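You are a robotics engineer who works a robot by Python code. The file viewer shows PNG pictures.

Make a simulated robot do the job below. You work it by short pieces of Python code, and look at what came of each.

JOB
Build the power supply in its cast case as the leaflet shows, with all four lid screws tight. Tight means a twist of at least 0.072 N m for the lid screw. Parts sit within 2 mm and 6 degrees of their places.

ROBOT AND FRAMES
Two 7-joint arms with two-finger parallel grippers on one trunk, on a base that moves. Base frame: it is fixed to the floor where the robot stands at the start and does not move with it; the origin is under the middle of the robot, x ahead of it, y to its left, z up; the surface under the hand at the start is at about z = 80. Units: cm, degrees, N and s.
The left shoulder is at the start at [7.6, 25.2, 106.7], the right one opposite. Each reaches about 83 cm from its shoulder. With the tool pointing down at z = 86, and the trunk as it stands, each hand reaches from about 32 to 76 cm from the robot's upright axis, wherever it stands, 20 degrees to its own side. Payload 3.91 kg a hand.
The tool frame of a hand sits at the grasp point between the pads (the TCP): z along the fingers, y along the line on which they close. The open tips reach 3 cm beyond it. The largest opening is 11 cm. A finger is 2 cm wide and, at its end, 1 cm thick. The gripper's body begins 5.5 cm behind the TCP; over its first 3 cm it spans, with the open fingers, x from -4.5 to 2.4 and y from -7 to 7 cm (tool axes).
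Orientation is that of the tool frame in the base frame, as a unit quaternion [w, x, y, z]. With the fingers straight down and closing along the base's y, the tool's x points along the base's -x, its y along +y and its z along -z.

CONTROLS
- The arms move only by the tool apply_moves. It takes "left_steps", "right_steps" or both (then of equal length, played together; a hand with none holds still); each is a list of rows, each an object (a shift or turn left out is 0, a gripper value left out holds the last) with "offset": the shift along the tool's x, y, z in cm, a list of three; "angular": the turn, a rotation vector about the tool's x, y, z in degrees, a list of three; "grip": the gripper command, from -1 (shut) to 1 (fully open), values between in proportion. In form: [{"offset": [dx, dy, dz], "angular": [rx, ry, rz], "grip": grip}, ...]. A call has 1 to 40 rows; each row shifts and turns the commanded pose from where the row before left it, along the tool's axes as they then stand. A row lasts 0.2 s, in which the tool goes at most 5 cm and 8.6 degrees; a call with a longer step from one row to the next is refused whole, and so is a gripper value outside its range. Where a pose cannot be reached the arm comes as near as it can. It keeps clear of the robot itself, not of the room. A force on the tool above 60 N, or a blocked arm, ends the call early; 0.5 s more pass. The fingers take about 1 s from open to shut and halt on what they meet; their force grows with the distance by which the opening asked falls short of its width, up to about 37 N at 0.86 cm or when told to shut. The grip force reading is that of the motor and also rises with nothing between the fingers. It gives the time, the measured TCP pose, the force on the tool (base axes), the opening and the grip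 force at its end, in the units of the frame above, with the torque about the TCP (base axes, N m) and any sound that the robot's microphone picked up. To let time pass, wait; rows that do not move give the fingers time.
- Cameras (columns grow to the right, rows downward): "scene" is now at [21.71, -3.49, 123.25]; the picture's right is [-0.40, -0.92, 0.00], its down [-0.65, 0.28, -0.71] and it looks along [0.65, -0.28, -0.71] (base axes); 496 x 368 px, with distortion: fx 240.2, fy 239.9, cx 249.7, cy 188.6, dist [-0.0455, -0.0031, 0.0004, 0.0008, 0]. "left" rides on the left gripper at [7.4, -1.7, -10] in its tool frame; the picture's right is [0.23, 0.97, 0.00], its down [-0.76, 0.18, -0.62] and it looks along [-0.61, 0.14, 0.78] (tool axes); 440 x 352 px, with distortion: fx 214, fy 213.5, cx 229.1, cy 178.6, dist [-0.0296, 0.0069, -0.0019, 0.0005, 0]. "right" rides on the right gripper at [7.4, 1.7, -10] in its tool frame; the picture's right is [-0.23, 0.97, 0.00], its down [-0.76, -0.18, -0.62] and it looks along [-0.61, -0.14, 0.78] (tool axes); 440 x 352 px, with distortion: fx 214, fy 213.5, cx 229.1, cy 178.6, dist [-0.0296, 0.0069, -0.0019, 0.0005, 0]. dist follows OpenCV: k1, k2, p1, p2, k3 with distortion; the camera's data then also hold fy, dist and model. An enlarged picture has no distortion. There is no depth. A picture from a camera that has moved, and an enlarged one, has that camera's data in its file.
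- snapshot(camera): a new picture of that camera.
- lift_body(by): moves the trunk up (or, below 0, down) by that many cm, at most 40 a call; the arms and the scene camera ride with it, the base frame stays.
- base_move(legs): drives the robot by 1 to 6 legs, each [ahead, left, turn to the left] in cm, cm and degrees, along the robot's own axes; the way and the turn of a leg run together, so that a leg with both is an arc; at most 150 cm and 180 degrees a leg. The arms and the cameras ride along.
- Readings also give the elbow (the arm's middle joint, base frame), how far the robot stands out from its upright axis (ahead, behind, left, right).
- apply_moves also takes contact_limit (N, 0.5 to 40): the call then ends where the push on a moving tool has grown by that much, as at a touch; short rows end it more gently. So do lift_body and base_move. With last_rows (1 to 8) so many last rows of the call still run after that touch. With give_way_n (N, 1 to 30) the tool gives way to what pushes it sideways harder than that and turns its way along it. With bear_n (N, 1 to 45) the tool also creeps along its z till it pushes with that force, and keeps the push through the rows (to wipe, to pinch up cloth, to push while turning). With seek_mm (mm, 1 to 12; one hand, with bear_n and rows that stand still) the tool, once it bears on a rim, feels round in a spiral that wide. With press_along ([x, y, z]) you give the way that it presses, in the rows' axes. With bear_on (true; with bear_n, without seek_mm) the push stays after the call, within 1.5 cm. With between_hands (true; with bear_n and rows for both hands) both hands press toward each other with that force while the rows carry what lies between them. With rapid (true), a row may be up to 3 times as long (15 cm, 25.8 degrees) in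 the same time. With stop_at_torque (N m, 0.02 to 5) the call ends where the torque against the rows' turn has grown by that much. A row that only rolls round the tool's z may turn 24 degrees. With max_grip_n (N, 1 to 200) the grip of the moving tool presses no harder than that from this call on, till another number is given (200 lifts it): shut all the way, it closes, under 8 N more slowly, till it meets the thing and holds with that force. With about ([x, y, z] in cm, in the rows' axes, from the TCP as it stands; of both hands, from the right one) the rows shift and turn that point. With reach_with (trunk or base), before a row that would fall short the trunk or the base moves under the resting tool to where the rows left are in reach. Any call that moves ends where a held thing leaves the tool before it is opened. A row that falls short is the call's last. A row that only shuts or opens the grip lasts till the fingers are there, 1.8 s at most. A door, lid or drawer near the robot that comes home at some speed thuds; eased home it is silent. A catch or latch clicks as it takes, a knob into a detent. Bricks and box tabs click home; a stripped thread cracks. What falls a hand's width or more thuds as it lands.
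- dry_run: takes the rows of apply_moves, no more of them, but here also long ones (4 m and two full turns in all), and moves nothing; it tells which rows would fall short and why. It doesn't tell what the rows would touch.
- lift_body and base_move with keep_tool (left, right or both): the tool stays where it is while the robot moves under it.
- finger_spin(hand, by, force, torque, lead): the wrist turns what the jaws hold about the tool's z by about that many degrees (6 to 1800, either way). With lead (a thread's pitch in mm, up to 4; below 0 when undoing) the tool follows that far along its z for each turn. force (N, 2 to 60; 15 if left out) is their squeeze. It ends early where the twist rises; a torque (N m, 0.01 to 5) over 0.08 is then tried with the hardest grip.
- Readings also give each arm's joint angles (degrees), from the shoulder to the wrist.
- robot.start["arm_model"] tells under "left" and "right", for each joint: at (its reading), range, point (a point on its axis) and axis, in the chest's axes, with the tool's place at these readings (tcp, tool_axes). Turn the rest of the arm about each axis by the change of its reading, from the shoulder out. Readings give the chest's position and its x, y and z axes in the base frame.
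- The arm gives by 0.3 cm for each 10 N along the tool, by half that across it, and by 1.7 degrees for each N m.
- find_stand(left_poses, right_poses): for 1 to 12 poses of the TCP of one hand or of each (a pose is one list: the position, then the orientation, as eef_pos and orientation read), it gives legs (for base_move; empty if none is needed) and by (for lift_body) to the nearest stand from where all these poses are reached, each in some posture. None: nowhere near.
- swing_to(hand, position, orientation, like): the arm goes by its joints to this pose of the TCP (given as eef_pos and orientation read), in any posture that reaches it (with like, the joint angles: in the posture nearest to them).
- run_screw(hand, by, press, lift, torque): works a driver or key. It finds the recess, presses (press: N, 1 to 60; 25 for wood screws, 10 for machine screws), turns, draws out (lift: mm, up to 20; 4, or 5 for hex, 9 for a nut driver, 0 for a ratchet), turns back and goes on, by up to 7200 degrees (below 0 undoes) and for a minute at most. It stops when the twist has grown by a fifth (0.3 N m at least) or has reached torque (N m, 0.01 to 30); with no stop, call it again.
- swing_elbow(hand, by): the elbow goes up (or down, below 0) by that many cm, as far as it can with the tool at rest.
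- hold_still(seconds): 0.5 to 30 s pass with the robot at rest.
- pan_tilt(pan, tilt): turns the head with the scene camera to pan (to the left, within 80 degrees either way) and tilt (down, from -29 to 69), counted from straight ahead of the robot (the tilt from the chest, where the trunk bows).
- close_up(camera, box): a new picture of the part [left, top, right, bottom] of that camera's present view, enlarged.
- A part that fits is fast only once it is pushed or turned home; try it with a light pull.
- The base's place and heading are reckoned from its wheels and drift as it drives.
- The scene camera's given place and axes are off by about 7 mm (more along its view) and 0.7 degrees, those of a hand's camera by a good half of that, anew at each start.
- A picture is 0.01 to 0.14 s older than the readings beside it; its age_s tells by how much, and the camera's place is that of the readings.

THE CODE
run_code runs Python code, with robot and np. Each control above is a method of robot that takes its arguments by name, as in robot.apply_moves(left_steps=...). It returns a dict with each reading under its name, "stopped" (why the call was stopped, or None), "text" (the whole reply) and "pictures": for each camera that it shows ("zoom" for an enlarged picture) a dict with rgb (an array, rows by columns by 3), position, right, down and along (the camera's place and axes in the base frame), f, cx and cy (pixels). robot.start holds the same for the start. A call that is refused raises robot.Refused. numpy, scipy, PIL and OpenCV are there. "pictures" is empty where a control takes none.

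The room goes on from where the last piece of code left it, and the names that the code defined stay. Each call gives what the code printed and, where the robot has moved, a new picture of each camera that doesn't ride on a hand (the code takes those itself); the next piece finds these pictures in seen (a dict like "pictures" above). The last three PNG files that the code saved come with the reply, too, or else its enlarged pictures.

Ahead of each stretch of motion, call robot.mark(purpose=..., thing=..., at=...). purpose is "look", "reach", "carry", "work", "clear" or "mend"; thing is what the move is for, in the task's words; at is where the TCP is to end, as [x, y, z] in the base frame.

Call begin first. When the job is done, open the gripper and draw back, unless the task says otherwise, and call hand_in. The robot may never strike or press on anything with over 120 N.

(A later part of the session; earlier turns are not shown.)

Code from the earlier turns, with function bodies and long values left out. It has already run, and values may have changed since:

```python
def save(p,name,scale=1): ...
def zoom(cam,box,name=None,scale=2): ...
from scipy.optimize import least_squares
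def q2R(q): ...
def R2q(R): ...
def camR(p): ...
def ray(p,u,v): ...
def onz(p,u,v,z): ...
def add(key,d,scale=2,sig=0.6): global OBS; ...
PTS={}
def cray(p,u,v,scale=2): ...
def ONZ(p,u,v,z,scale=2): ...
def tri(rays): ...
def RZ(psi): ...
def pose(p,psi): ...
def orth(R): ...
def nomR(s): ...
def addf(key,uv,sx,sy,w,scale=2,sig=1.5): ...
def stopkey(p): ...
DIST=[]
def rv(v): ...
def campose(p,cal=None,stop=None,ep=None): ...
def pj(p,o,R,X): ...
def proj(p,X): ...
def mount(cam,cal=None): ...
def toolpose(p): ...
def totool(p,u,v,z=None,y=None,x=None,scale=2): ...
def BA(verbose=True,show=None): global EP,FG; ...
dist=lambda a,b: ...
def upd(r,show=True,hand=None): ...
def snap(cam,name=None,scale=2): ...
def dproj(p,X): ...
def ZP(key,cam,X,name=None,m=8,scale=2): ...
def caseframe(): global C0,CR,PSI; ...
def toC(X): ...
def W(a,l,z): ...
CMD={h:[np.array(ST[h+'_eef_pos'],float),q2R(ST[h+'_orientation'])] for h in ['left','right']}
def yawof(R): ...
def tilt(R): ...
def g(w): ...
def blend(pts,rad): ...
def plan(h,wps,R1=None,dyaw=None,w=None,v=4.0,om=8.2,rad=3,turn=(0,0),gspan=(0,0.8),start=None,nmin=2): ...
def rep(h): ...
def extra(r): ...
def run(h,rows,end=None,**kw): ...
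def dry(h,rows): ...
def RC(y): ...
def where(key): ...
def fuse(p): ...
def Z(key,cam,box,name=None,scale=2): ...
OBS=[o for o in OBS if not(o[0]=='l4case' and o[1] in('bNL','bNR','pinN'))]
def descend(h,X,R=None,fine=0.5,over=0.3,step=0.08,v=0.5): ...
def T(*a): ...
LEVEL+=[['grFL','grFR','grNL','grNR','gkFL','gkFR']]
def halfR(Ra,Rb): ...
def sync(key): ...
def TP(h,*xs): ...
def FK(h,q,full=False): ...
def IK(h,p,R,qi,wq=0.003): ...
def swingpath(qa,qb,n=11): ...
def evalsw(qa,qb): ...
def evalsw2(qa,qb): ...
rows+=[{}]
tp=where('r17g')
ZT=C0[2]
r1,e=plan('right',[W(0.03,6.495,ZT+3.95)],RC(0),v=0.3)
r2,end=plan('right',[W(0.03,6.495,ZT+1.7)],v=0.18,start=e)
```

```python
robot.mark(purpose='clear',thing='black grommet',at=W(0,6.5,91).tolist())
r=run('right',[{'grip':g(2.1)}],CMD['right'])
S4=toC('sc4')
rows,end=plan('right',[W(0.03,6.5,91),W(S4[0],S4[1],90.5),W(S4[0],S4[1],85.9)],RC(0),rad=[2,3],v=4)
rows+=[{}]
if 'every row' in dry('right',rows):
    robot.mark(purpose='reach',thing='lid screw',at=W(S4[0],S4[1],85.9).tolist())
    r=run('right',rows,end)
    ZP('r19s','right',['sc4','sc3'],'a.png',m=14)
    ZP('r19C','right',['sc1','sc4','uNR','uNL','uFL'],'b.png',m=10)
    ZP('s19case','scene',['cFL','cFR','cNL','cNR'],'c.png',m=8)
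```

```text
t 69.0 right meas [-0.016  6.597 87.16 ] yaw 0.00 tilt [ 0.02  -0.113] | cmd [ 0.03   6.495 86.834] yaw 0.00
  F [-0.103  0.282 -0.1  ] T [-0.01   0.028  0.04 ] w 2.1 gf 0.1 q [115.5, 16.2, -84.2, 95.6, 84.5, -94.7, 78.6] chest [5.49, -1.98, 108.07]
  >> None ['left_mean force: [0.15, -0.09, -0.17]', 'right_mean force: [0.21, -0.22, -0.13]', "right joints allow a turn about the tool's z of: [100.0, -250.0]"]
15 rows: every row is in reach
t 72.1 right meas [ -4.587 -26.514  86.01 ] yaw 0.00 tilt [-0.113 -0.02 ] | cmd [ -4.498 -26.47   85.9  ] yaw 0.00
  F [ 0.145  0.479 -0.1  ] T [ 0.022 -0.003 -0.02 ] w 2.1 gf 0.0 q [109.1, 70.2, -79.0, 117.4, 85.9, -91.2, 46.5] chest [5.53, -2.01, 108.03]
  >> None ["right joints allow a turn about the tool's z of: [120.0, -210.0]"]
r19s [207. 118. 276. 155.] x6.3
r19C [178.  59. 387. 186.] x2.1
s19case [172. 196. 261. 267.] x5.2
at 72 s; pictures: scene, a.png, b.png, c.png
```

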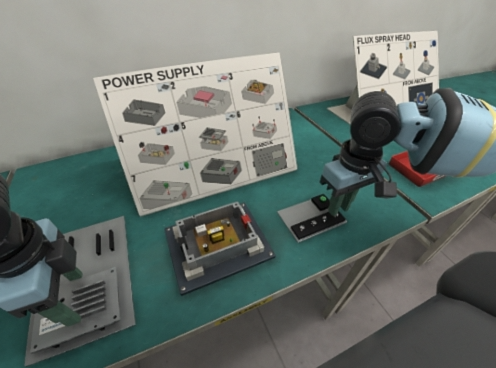

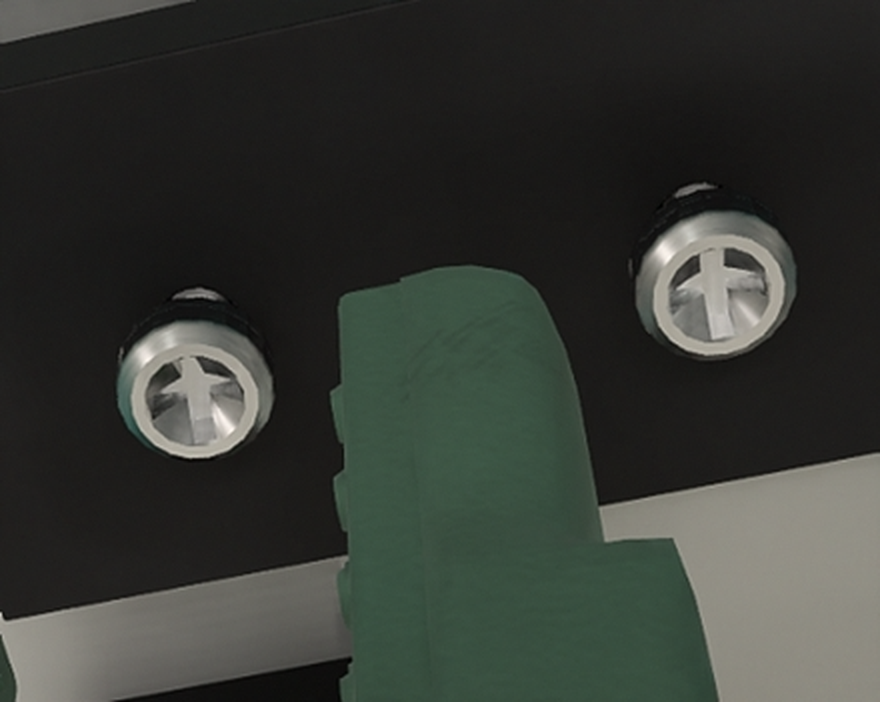

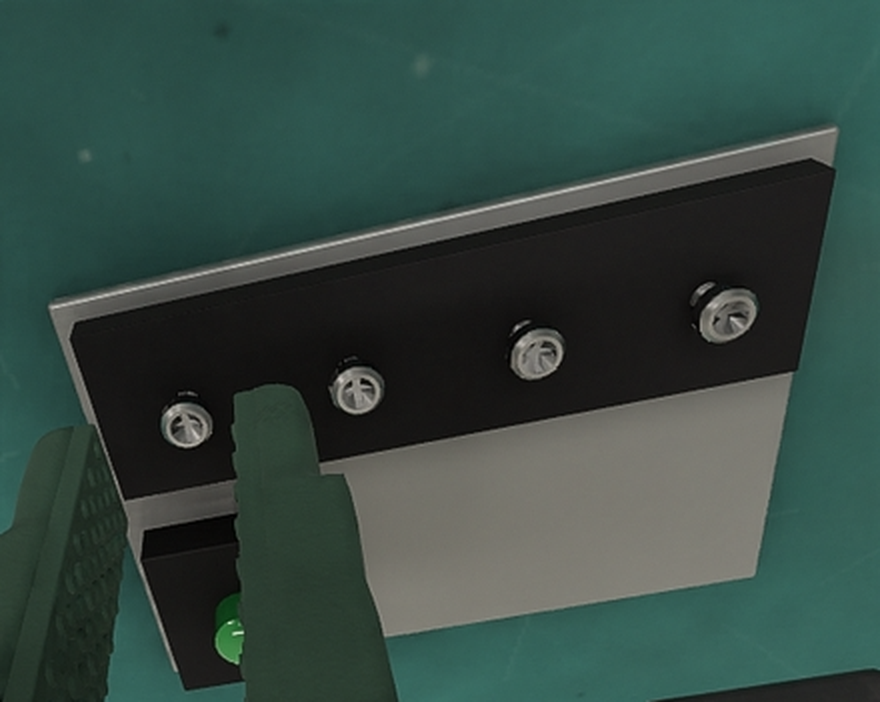

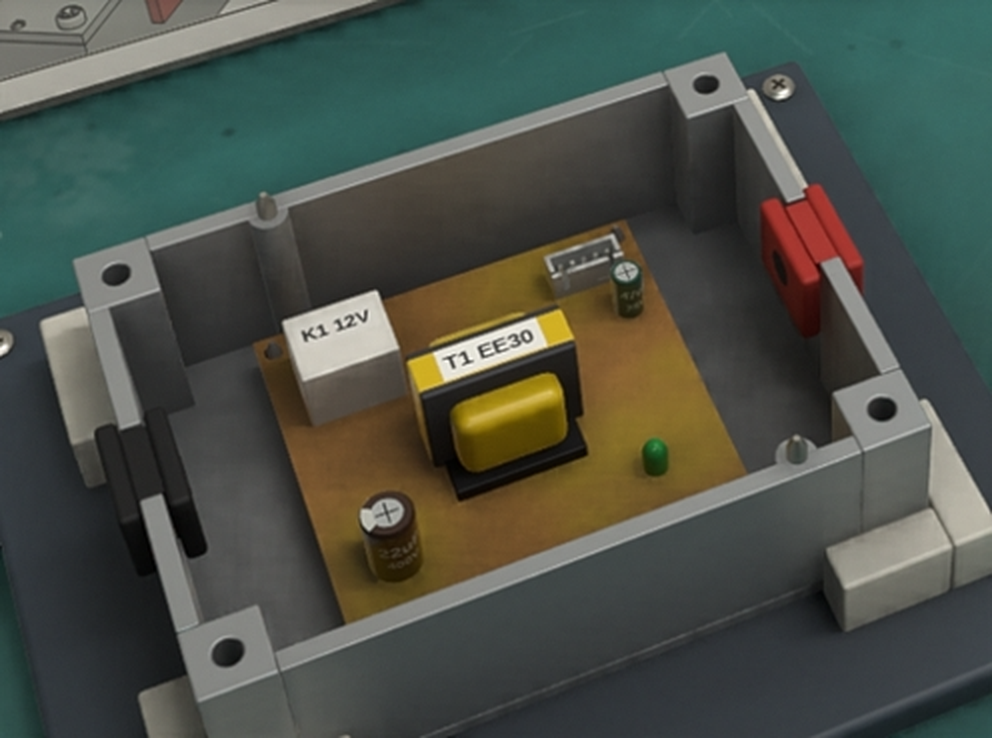

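```python
add('r19s',dict(sc4=(195,400.5),sc3=(718.5,295)),sig=0.7)
add('r19C',dict(sc2=(539,356),sc1=(731,319),uNR=(48,304),uNL=(838,127),uFL=(756,576)),sig=0.7)
ZP('l20lid','left',['lFL','lNL','lFR','lNR'],'a.png',m=14)
ZP('s20lid','scene',['lFL','lNL','lFR','lNR'],'b.png',m=10);
```

```text
l20lid [160.   0. 344. 201.] x1.7
s20lid [ 25. 261. 125. 357.] x3.4
at 72 s; pictures: a.png, b.png
```

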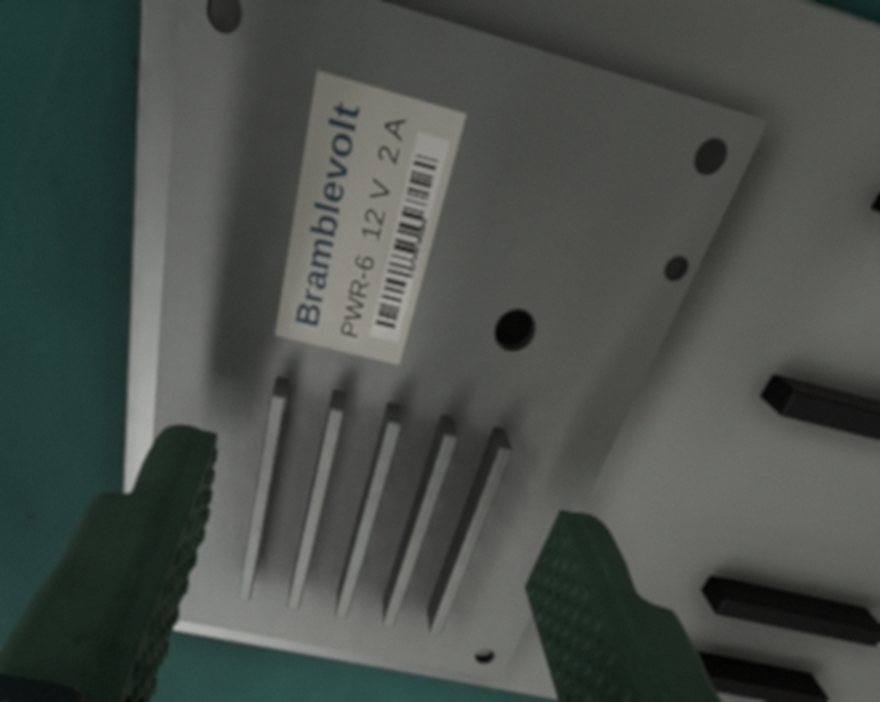

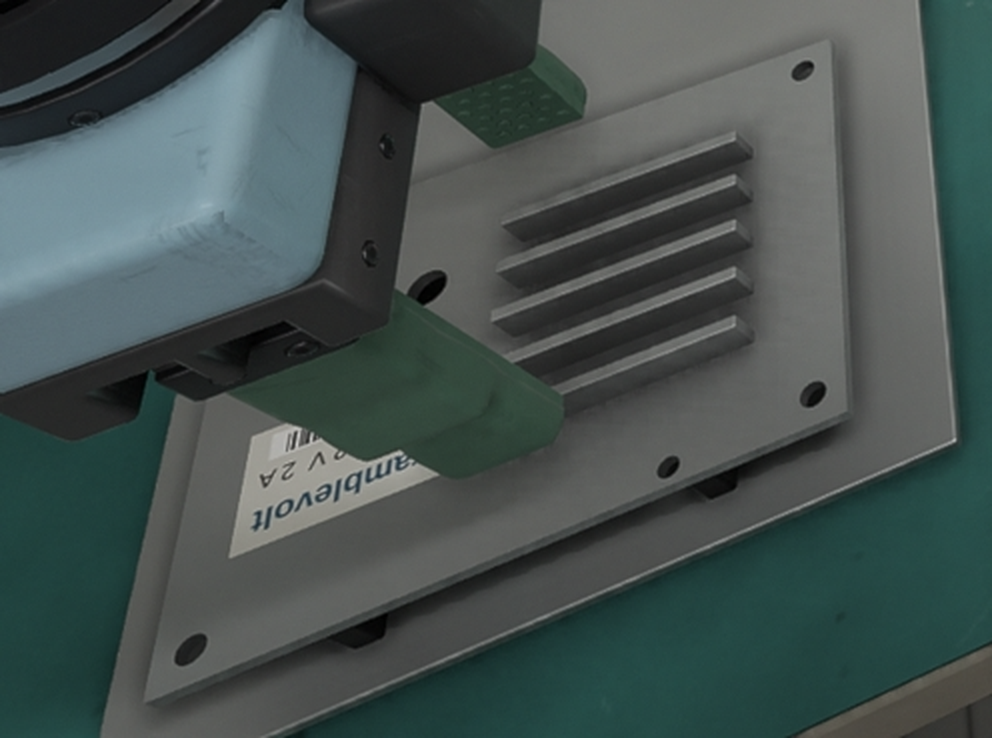

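```python
add('l20lid',dict(lNL=(224.5,12.5),lFL=(710.5,156.5),lpF=(676,268.5),lH=(515.5,329.5),lFR=(484.5,655.5),finNL=(279,396),finFL=(505,446)),sig=0.7)
add('s20lid',dict(lNL=(191,650),lNR=(812.5,394),lFR=(802.5,70.5),lpN=(668.5,467),tNR=(957,440)),sig=0.7)
BA();caseframe();tp=sync('l20lid')
LN=['lFL','lFR','lNL','lNR','lpF','lpN','lH']
LC=np.mean([PTS[n] for n in LN[:4]],0);Lc=toC(LC);print(Lc)
for n in LN+['finFL','finFR','finNL','finNR']: print(n,toC(n)-Lc)
print(toC('pinN'),toC('pinF'))
robot.mark(purpose='reach',thing='lid',at=W(Lc[0],Lc[1]-0.8,Lc[2]+3.3).tolist())
rows,end=plan('left',[W(Lc[0],Lc[1]-0.8,Lc[2]+3.3)],RC(-90),v=1.0)
r=run('left',rows+[{'grip':-1}],end,max_grip_n=32)
ZP('l21lid','left',['lFL','lNL','lFR','lNR'],'a.png',m=14);
rows,end=plan('left',[W(Lc[0],Lc[1]-0.8,93),W(0,0.8,93),W(0,0.8,90.3)],RC(90),dyaw=180,rad=[4,2.2],turn=(3,1.5),v=3.4)
rows+=[{}]
dry('left',rows);
```

```text
chi2 299.5 1150 432 {'scene': array([ 0.063,  0.717,  0.008,  0.581,  0.405, -0.069]), 'left': array([-0.449,  0.084,  0.252,  0.224,  0.094, -0.371]), 'right': array([ 0.533,  0.009,  0.408,  0.412,  0.284, -0.336])} EP [-0.065 -0.031  0.13 ] FG [0.981 0.068 2.988]
  outlier ('s0A', 'pNR') [-1.703  0.597]
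  outlier ('r0A', 'pNR') [0.374 2.426]
  outlier ('l0case', 'bFL') [-2.646  0.05 ]
vis [-3.432 25.075 87.472] yaw -90.16 tilt [-0.082 -0.218] | cmd [-3.499 25.104 87.3  ] yaw -90.01 stop [-0.001  0.029  0.007  0.037  0.004  0.011]
[-3.482 26.026 81.912]
lFL [ 4.31   6.011 -0.003]
lFR [ 4.307 -6.004  0.002]
lNL [-4.312  6.001  0.001]
lNR [-4.305 -6.008 -0.   ]
lpF [4.611 4.205 0.001]
lpN [-4.6   -3.007 -0.001]
lH [ 2.005  2.41  -0.002]
finFL [2.381 0.374 1.025]
finFR [ 2.427 -4.76   0.997]
finNL [-2.412  0.36   1.059]
finNR [-2.388 -4.805  1.   ]
[-4.592 -4.198 85.714] [ 4.606  2.989 85.715]
t 74.2 left meas [-3.476 25.27  85.06 ] yaw -90.32 tilt [ 0.028 -0.16 ] | cmd [-3.482 25.226 85.212] yaw -90.00
  F [ 1.077 -0.033 -0.7  ] T [0.037 0.045 0.01 ] w 5.06 gf 28.5 q [118.2, 42.3, -90.9, 116.4, 86.2, -88.0, -15.8] chest [5.54, -1.99, 108.03]
  >> None ["left joints allow a turn about the tool's z of: [150.0, -190.0]"]
l21lid [154.   0. 358. 220.] x1.6
28 rows: every row is in reach
at 74 s; pictures: scene, a.png
```

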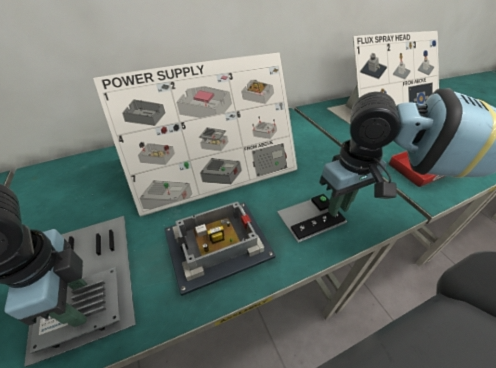

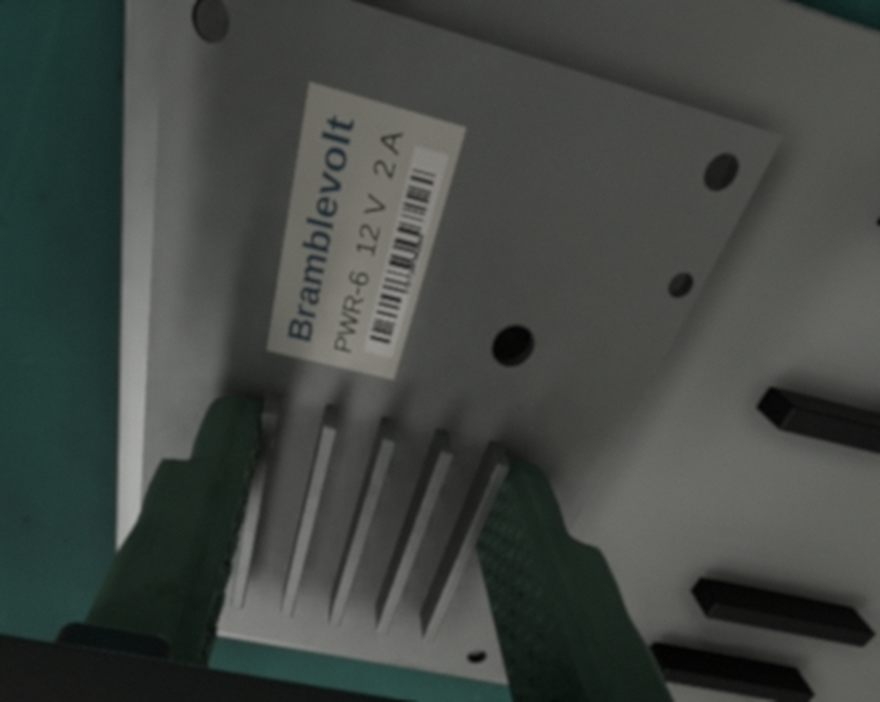

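```python
robot.mark(purpose='carry',thing='lid',at=W(0,0.8,88.8).tolist())
r=run('left',rows,end)
ZP('l22lid','left',['cNR','cFR','cNL','fFR','fNR',W(4.3,-6,87),W(-4.3,-6,87)],'a.png',m=10)
ZP('s22case','scene',['cFL','cFR','cNL','cNR','fNL','fNR','fFL'],'b.png',m=8)
snap('right','c.png');
```

```text
t 79.9 left meas [ 0.1    0.825 90.31 ] yaw 90.26 tilt [-0.065 -0.094] | cmd [ 0.   0.8 90.3] yaw 90.00
  F [-0.291  0.213 -1.8  ] T [ 0.026 -0.012  0.02 ] w 5.06 gf 28.1 q [127.5, -0.6, -93.7, 79.6, 96.4, -87.1, 170.3] chest [5.51, -1.93, 108.24]
  >> None ["left joints allow a turn about the tool's z of: [340.0, 0.0]"]
l22lid [150.   0. 372. 203.] x1.7
s22case [160. 197. 279. 296.] x3.6
at 80 s; pictures: scene, a.png, b.png, c.png
```

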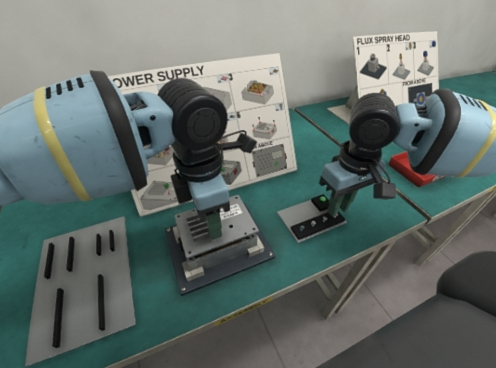

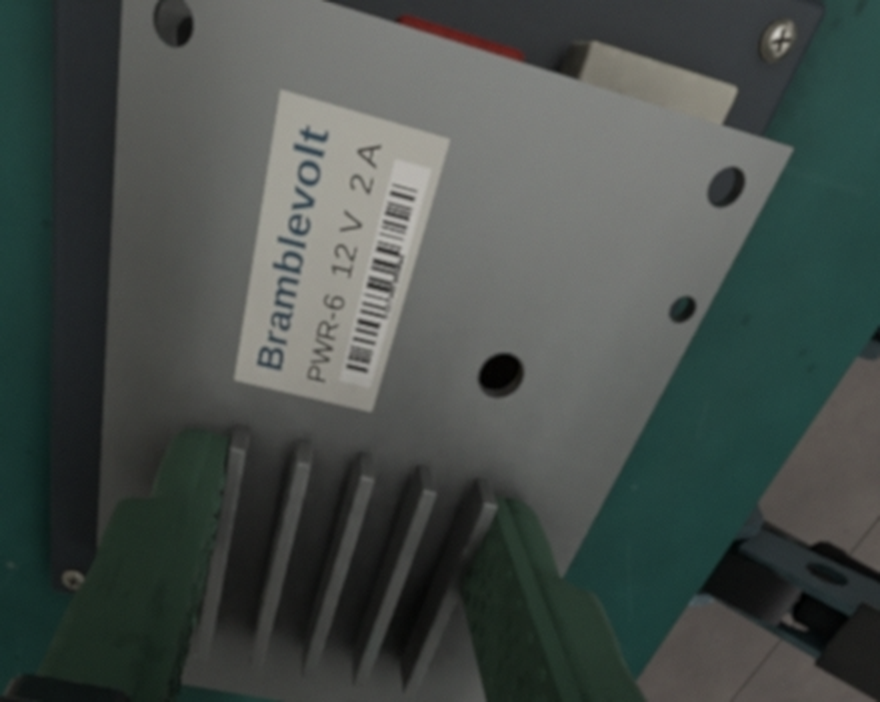

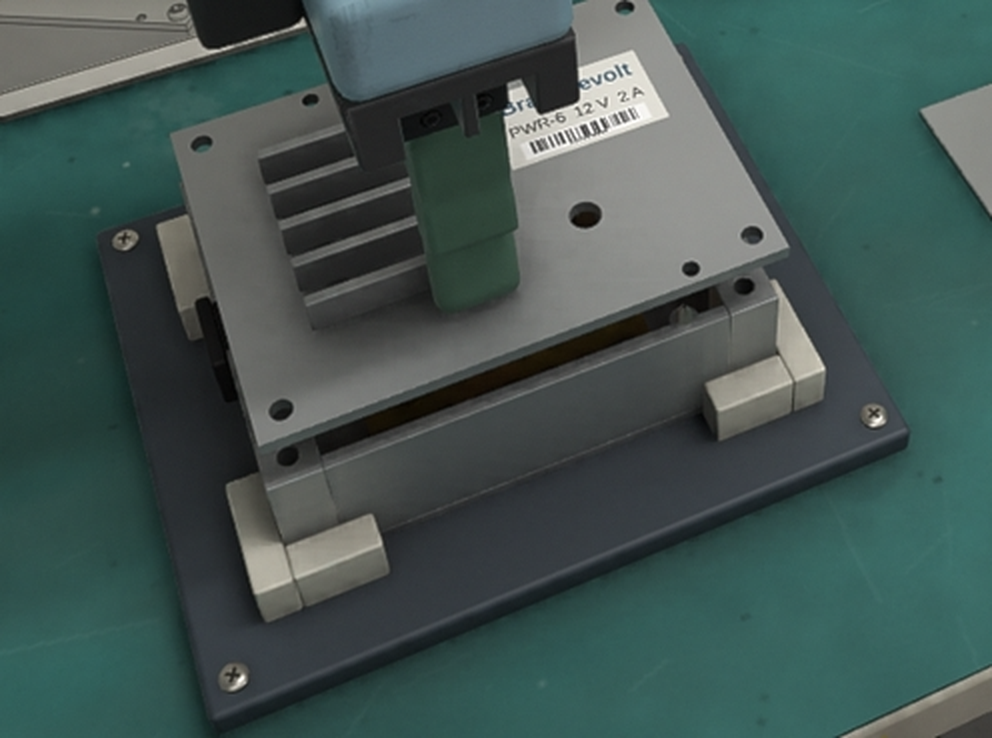

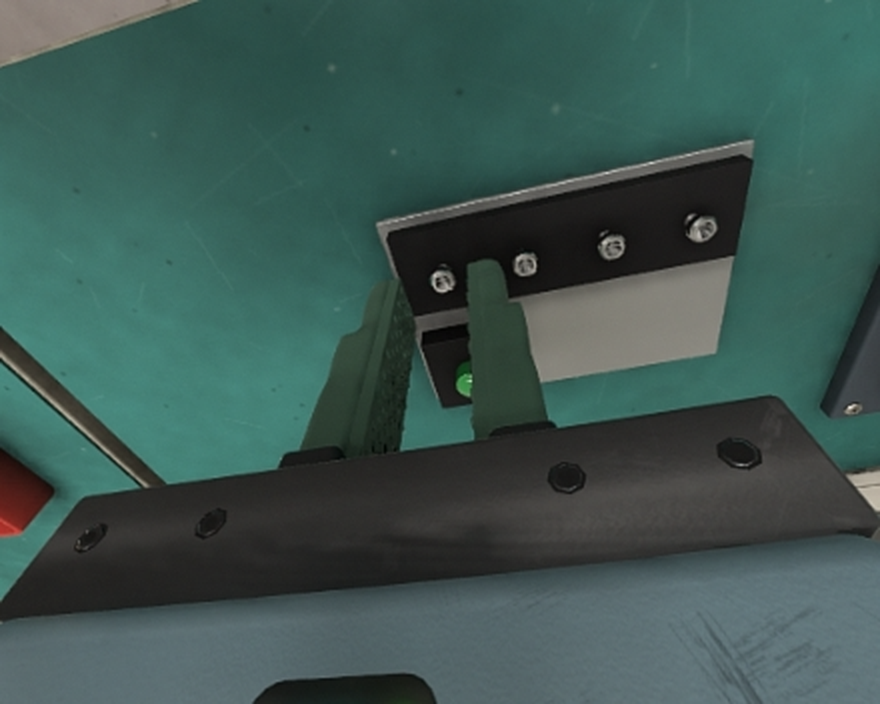

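```python
add('l22lid',dict(fNR=(782,40),fFL=(71.5,581),yFR=(173.5,21),yNR=(726.5,186.5),ypN=(682.5,309),yH=(501.5,374.5)),sig=0.6)
add('s22case',dict(fFL=(125,238.5),fNL=(233,676),fNR=(874.5,413.5),cNL=(288.5,456),cNR=(744,286),yFR=(624.5,6.5),yNR=(751.5,234.5),ypN=(691,268.5),yH=(585.5,214.5),yFL=(201.5,143.5),yNL=(281,409.5),ypF=(310.5,99.5)),sig=0.5)
DIST+=[('yFR','yNR',8.62,0.015)]
BA();caseframe();tp=where('l22lid')
for n in ['yFR','yNR','ypN','yH']: print(n,toC(n))
LM=dict(FR=(4.31,-6.006),NR=(-4.31,-6.006),FL=(4.31,6.006),NL=(-4.31,6.006),pN=(-4.605,-4.203),pF=(4.6,3.005),H=(-2.003,-2.408))
def fitlid(pre,z0):
    ob=[o for o in OBS if o[1].startswith(pre) and o[1][len(pre):] in LM]
    def f(x):
        R=rv(x[3:]);return np.concatenate([(proj(o[0],W(*(x[:3]+R@np.r_[LM[o[1][len(pre):]],0])))-o[2:4])/o[4] for o in ob])
    s=least_squares(f,[0,0,z0,0,0,0]);print('lid pose',s.x,'res',np.round(s.fun,1));return s.x
LP=fitlid('y',87)
ZP('s22b','scene',['cNR','pinN','yNR'],'a.png',m=12);
```

```text
chi2 309.5 1193 456 {'scene': array([ 0.07 ,  0.72 , -0.001,  0.584,  0.391, -0.065]), 'left': array([-0.453,  0.086,  0.241,  0.229,  0.109, -0.355]), 'right': array([ 0.531,  0.007,  0.403,  0.406,  0.291, -0.335])} EP [-0.062 -0.027  0.129] FG [0.981 0.07  2.988]
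  outlier ('s0A', 'pNR') [-1.702  0.597]
  outlier ('r0A', 'pNR') [0.376 2.426]
  outlier ('l0case', 'bFL') [-2.647  0.054]
vis [-0.009  0.69  90.341] yaw 90.13 tilt [-0.123 -0.31 ] | cmd [-0.003  0.794 90.3  ] yaw 90.00 stop [-0.044 -0.042  0.098 -0.024  0.139 -0.038]
yFR [ 4.307 -6.155 87.263]
yNR [-4.302 -6.172 87.225]
ypN [-4.596 -4.373 87.205]
yH [-2.    -2.581 87.202]
lid pose [-0.    -0.164 87.184 -0.431 -0.073  0.068] res [-1.  -1.2  0.5  0.2  0.4  0.1 -0.1  0.3 -0.3  0.7  0.4  0.6 -0.2  0.  -0.2  0.2 -0.6 -0.2  0.1  0.3 -0.7  0.4]
s22b [233. 217. 266. 251.] x10.9
at 80 s; pictures: a.png
```

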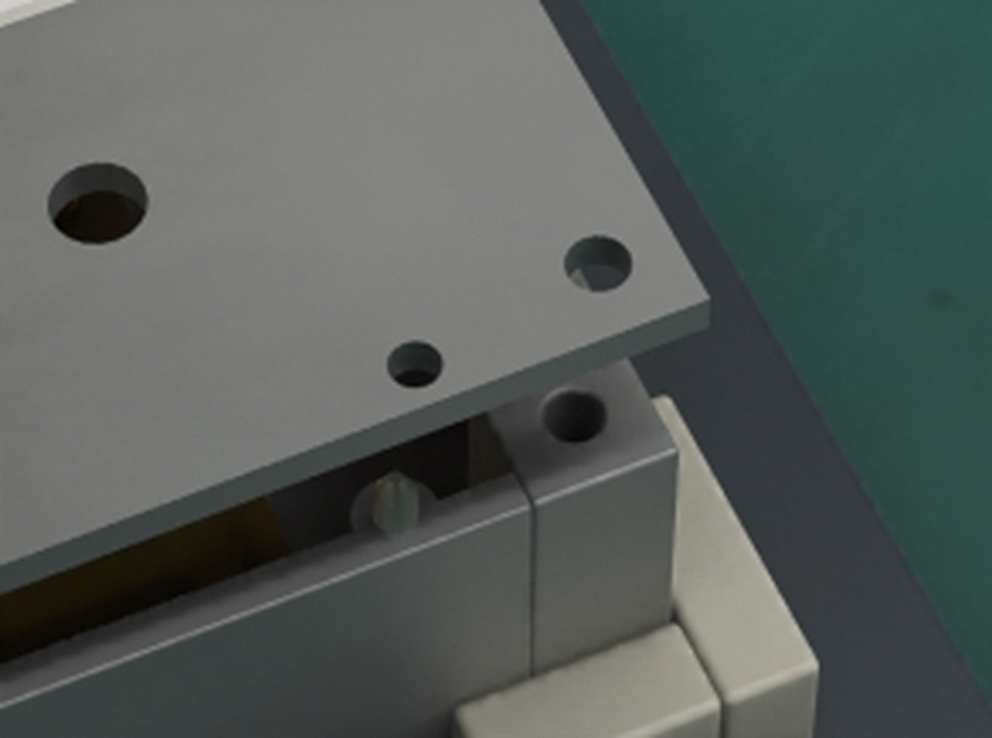

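```python
CMD['left']=tp;ZT=C0[2];print(ZT)
tgt=tp[0]+CR@np.array([-LP[0],-LP[1]-0.02,ZT+0.4-LP[2]]);print(toC(tgt))
R1=CR@rv([0.3,0.05,-0.06])@CR.T@tp[1]
rows,end=descend('left',tgt,R1,fine=0.75,over=0.4,step=0.11,v=0.35)
r=run('left',rows,end,contact_limit=7);print(len(rows))
ZP('l23lid','left',['cNR','cFR','cNL','fFR','fNR'],'a.png',m=10)
ZP('s23case','scene',['cFL','cFR','cNL','cNR'],'b.png',m=9);
```

```text
85.1325554074466
[-0.009  0.833 88.69 ]
t 84.0 left meas [ 0.026  0.782 88.8  ] yaw 90.00 tilt [-0.028  0.16 ] | cmd [ 0.026  0.782 88.8  ] yaw 90.00
  F [-0.455  1.537  0.5  ] T [-0.14  -0.083  0.02 ] w 5.06 gf 28.4 q [126.1, -0.6, -94.6, 79.8, 95.1, -86.5, 170.4] chest [5.49, -1.93, 108.24]
  >> stopped in row 17 (left hand): the force on the tool changed by as much as was asked; the commanded pose now lies on the row's line, as far along as the tool got ["left joints allow a turn about the tool's z of: [340.0, 0.0]", "stopped in row 17 (left hand): the force on the tool changed by as much as was asked; the commanded pose now lies on the row's line, as far along as the tool got"]
17
l23lid [141.   0. 386. 213.] x1.6
s23case [171. 196. 262. 268.] x5.1
at 84 s; pictures: scene, a.png, b.png
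```

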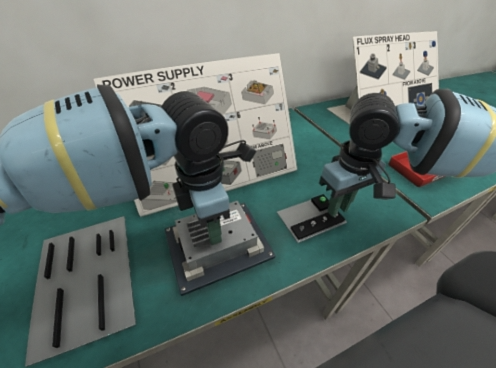

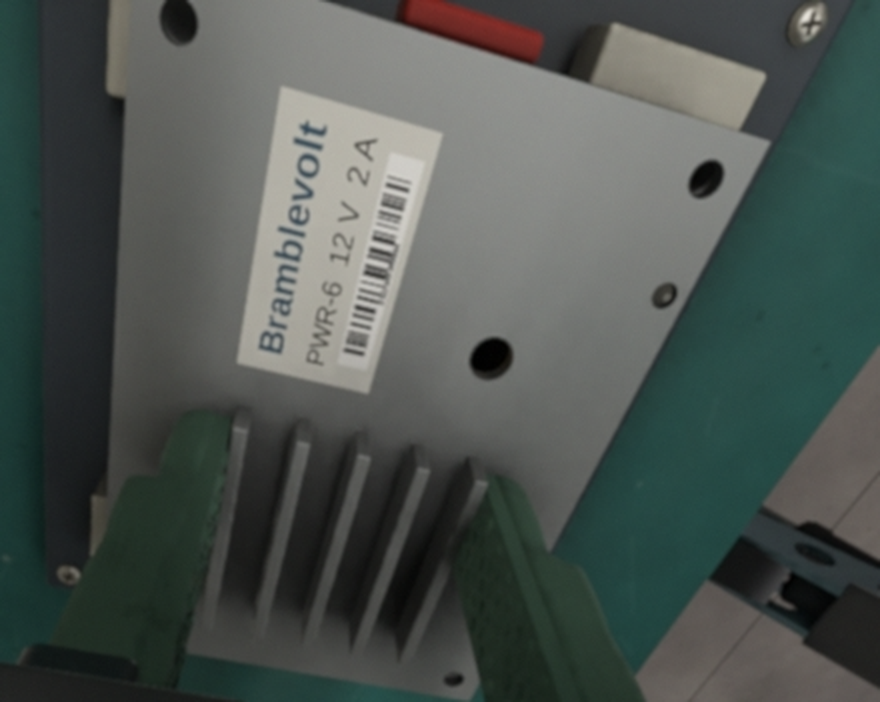

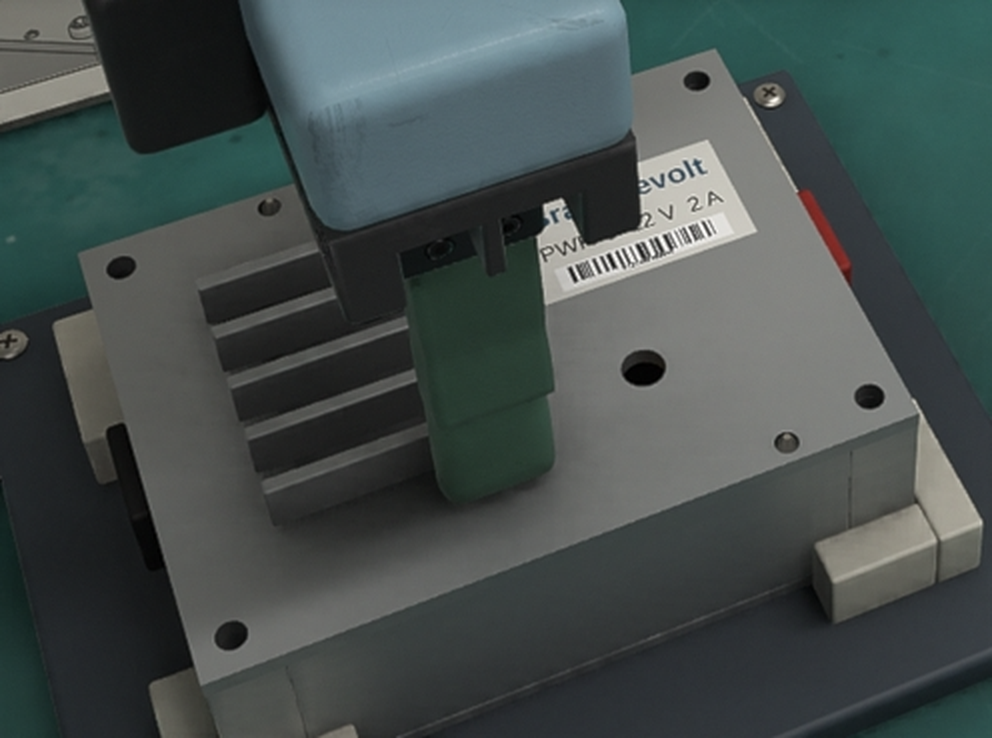

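```python
robot.mark(purpose='clear',thing='lid',at=W(-6,33,100).tolist())
r=run('left',[{'grip':g(6.4)}],CMD['left'])
rows,end=plan('left',[W(0,0.8,93),W(-6,33,100)],RC(20),rad=2.5,turn=(3,0))
if 'every row' in dry('left',rows): r=run('left',rows,end)
ZP('s24case','scene',['cFL','cFR','cNL','cNR','fNL','fNR','fFL','fFR'],'b.png',m=6)
ZP('r24s','right',['sc4','sc3'],'a.png',m=14)
ZP('s24s','scene',['sc1','sc2'],'c.png',m=10);
```

```text
t 84.5 left meas [ 0.022  0.791 88.8  ] yaw 90.00 tilt [-0.028  0.16 ] | cmd [ 0.026  0.782 88.8  ] yaw 90.00
  F [-0.435 -0.265  1.2  ] T [ 0.006  0.013 -0.01 ] w 6.46 gf 0.0 q [126.1, -0.6, -94.6, 79.8, 95.1, -86.5, 170.4] chest [5.5, -1.93, 108.24]
  >> None ['left_mean force: [0.07, -0.25, 0.17]', 'right_mean force: [-0.23, -0.29, -0.04]', "left joints allow a turn about the tool's z of: [340.0, 0.0]"]
13 rows: every row is in reach
t 87.4 left meas [-6.108 33.14  99.98 ] yaw 19.93 tilt [-0.215 -0.078] | cmd [ -6.  33. 100.] yaw 20.00
  F [-0.025 -0.222  0.1  ] T [-0.05  -0.008 -0.02 ] w 6.46 gf 0.0 q [132.6, 55.0, -80.3, 119.8, 105.2, -102.8, 87.3] chest [5.49, -2.07, 108.0]
  >> None ["left joints allow a turn about the tool's z of: [260.0, -80.0]"]
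s24case [162. 198. 277. 294.] x3.8
r24s [207. 118. 276. 154.] x6.3
s24s [292. 212. 324. 237.] x13.6
at 87 s; pictures: scene, b.png, a.png, c.png
```

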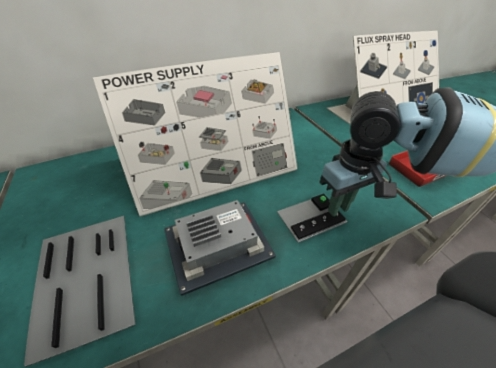

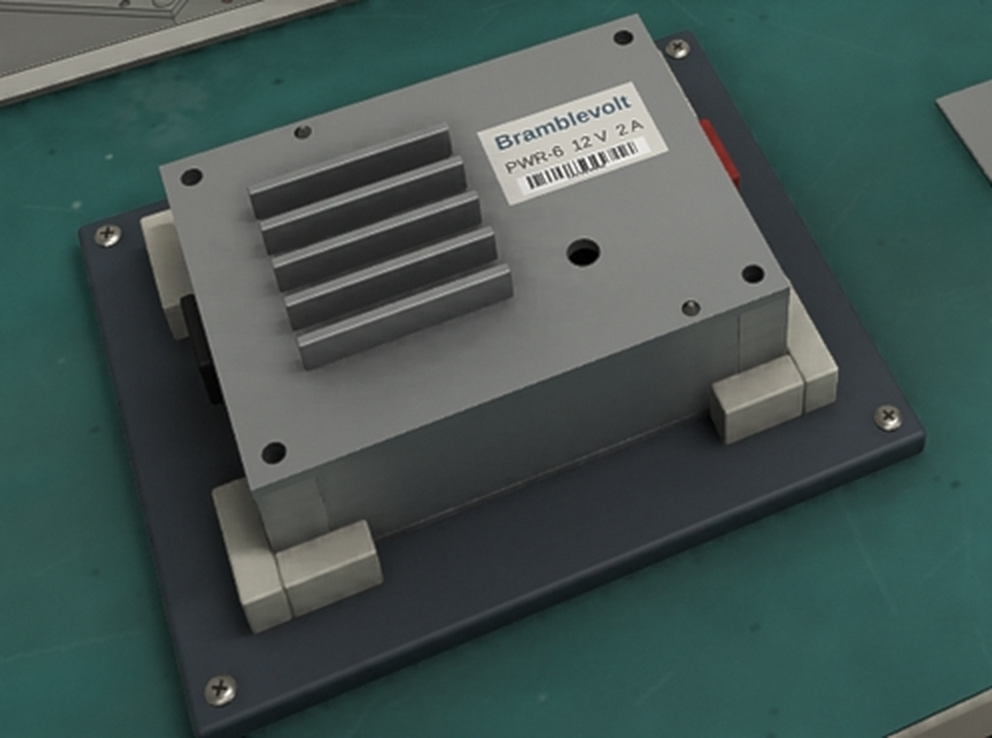

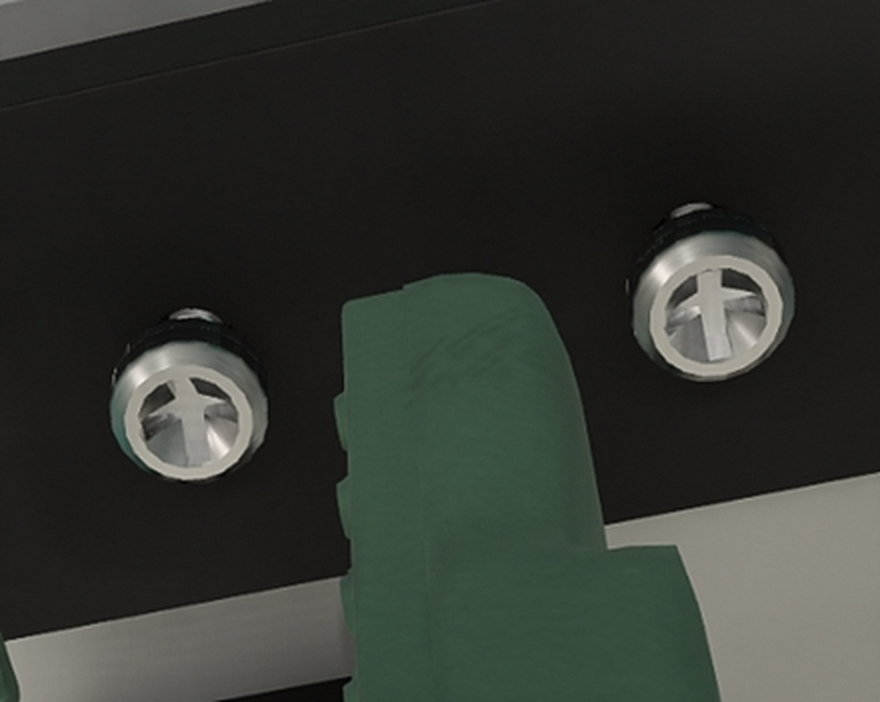

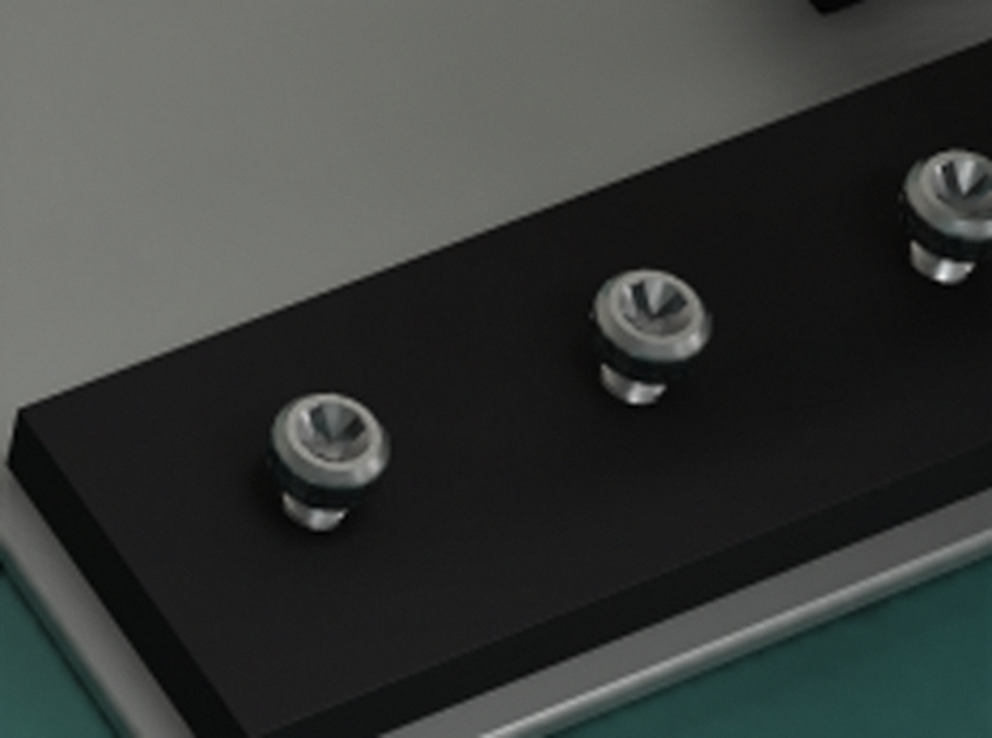

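```python
add('s24case',dict(fFL=(107.5,234),fNL=(220,689),fNR=(889,416),fFR=(678,47),dFL=(191.5,177),dFR=(623.5,37.5),dNL=(274,452.5),dNR=(753,273.5),dH=(583.5,252.5),dpN=(691,308.5),dpF=(303,132)),sig=0.5)
add('l23lid',dict(fNR=(812,22),fFL=(67.5,576.5),dFR=(179.5,20.5),dNR=(706.5,178.5),dpN=(664.5,296),dH=(491.5,358),dNL=(454,679)),sig=0.8)
add('r24s',dict(sc4=(189,421.5),sc3=(716,316)),sig=0.7)
LEVEL.append(['dFL','dFR','dNL','dNR','dH','dpN','dpF'])
BA();caseframe();tp=where('r24s');LP=fitlid('d',85.5);print(C0[2])
def oncyl(key,u,v,c,r):
    o,d=cray(key,u,v);a=d[:2]@d[:2];b=2*d[:2]@(o-c)[:2];cc=(o-c)[:2]@(o-c)[:2]-r*r
    t=(-b-np.sqrt(max(b*b-4*a*cc,0)))/2/a;return (o+t*d)[2]-c[2]
def axdist(key,u,v,c):
    o,d=cray(key,u,v);n=np.array([-d[1],d[0]]);return abs((c-o)[:2]@n)/np.linalg.norm(n)
c=PTS['sc4'];print([toC('sc%d'%i) for i in (1,2,3,4)])
print('r',axdist('r24s',110,415,c),axdist('r24s',269,408,c),'shank',axdist('s24s',601,378,PTS['sc2']),axdist('s24s',665,388,PTS['sc2']))
print('head',oncyl('r24s',190,340,c,.465),oncyl('r24s',193,319,c,.465),oncyl('r24s',195,308,c,.25))
c=PTS['sc2'];print('head',oncyl('s24s',643,361,c,.465),oncyl('s24s',638,382,c,.465),oncyl('s24s',632,405,c,.25),'top',oncyl('s24s',648,343,c,.37))
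print(T(('s24s',19,410),('r19C',797,370),('r12C',362,182),('r15C',388,169)),toC('uNL'))
```

```text
chi2 311.9 1252 489 {'scene': array([ 0.072,  0.717, -0.   ,  0.586,  0.388, -0.071]), 'left': array([-0.453,  0.085,  0.241,  0.226,  0.11 , -0.358]), 'right': array([ 0.532,  0.008,  0.402,  0.408,  0.29 , -0.342])} EP [-0.062 -0.029  0.131] FG [0.981 0.071 2.989]
  outlier ('s0A', 'pNR') [-1.703  0.6  ]
  outlier ('r0A', 'pNR') [0.379 2.423]
  outlier ('l0case', 'bFL') [-2.649  0.053]
vis [ -4.544 -26.492  85.903] yaw -0.10 tilt [-0.039 -0.052] | cmd [ -4.498 -26.477  85.9  ] yaw 0.00 stop [-0.026  0.006 -0.016  0.001  0.035  0.014]
lid pose [-0.027  0.042 85.529  0.076  0.018  0.091] res [-0.  -0.1 -0.   0.2 -0.3  0.3  0.1  0.6  0.  -0.1 -0.1 -0.1 -0.4  0.3 -0.9 -0.7  0.4  0.2  0.3 -0.3  0.   0.  -0.   0.3]
85.13787560261217
[array([ -4.495, -17.467,  81.868]), array([ -4.501, -20.465,  81.864]), array([ -4.5  , -23.459,  81.882]), array([ -4.5  , -26.452,  81.872])]
r 0.44822021320268784 0.45221048684897686 shank 0.23558986160007475 0.2546895145873115
head -0.08491459649114574 -0.3463293445262252 -0.9281019867983957
head -0.11929617264425474 -0.38447917994508884 -0.9435548624272343 top -0.004889771425723666
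(array([ -2.806, -15.777,  80.985]), array([0.02, 0.01, 0.01, 0.01])) [ -6.556 -15.423  80.245]
at 87 s; pictures: none, as the robot has not moved
```

```python
sync('r24s');S=toC('sc4')
robot.mark(purpose='reach',thing='lid screw',at=W(S[0],S[1],S[2]+2.57).tolist())
rows,end=plan('right',[W(S[0],S[1],S[2]+2.57)],RC(0),v=0.7)
r=run('right',rows+[{'grip':-1}],end,max_grip_n=15)
def heldpic(key,name='a.png'): return ZP(key,'right',TP('right',(1.5,1.5,4.4),(1.5,-1.5,4.4),(-1.2,1,2.5),(-1.2,-1,2.5)),name,m=6)
heldpic('r25s');ZP('r25C','right',['sc1','sc4','uNR','uNL','uFL'],'b.png',m=10);ZP('s25s','scene',['sc3','sc4'],'c.png',m=12);
```

```text
vis [ -4.544 -26.492  85.903] yaw -0.10 tilt [-0.039 -0.052] | cmd [ -4.498 -26.477  85.9  ] yaw 0.00 stop [-0.026  0.006 -0.016  0.001  0.035  0.014]
t 89.5 right meas [ -4.534 -26.492  84.41 ] yaw 0.00 tilt [ 0.02  -0.113] | cmd [ -4.5   -26.452  84.442] yaw 0.00
  F [0.307 0.325 0.3  ] T [-0.029  0.021  0.03 ] w 0.84 gf 17.1 q [108.8, 70.1, -81.1, 117.2, 84.6, -89.1, 46.5] chest [5.48, -2.07, 108.0]
  >> None ["right joints allow a turn about the tool's z of: [120.0, -210.0]"]
r25s [188. 106. 243. 172.] x5.3
r25C [174.  62. 398. 194.] x1.9
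s25s [313. 201. 348. 229.] x12.9
at 90 s; pictures: scene, a.png, b.png, c.png
```

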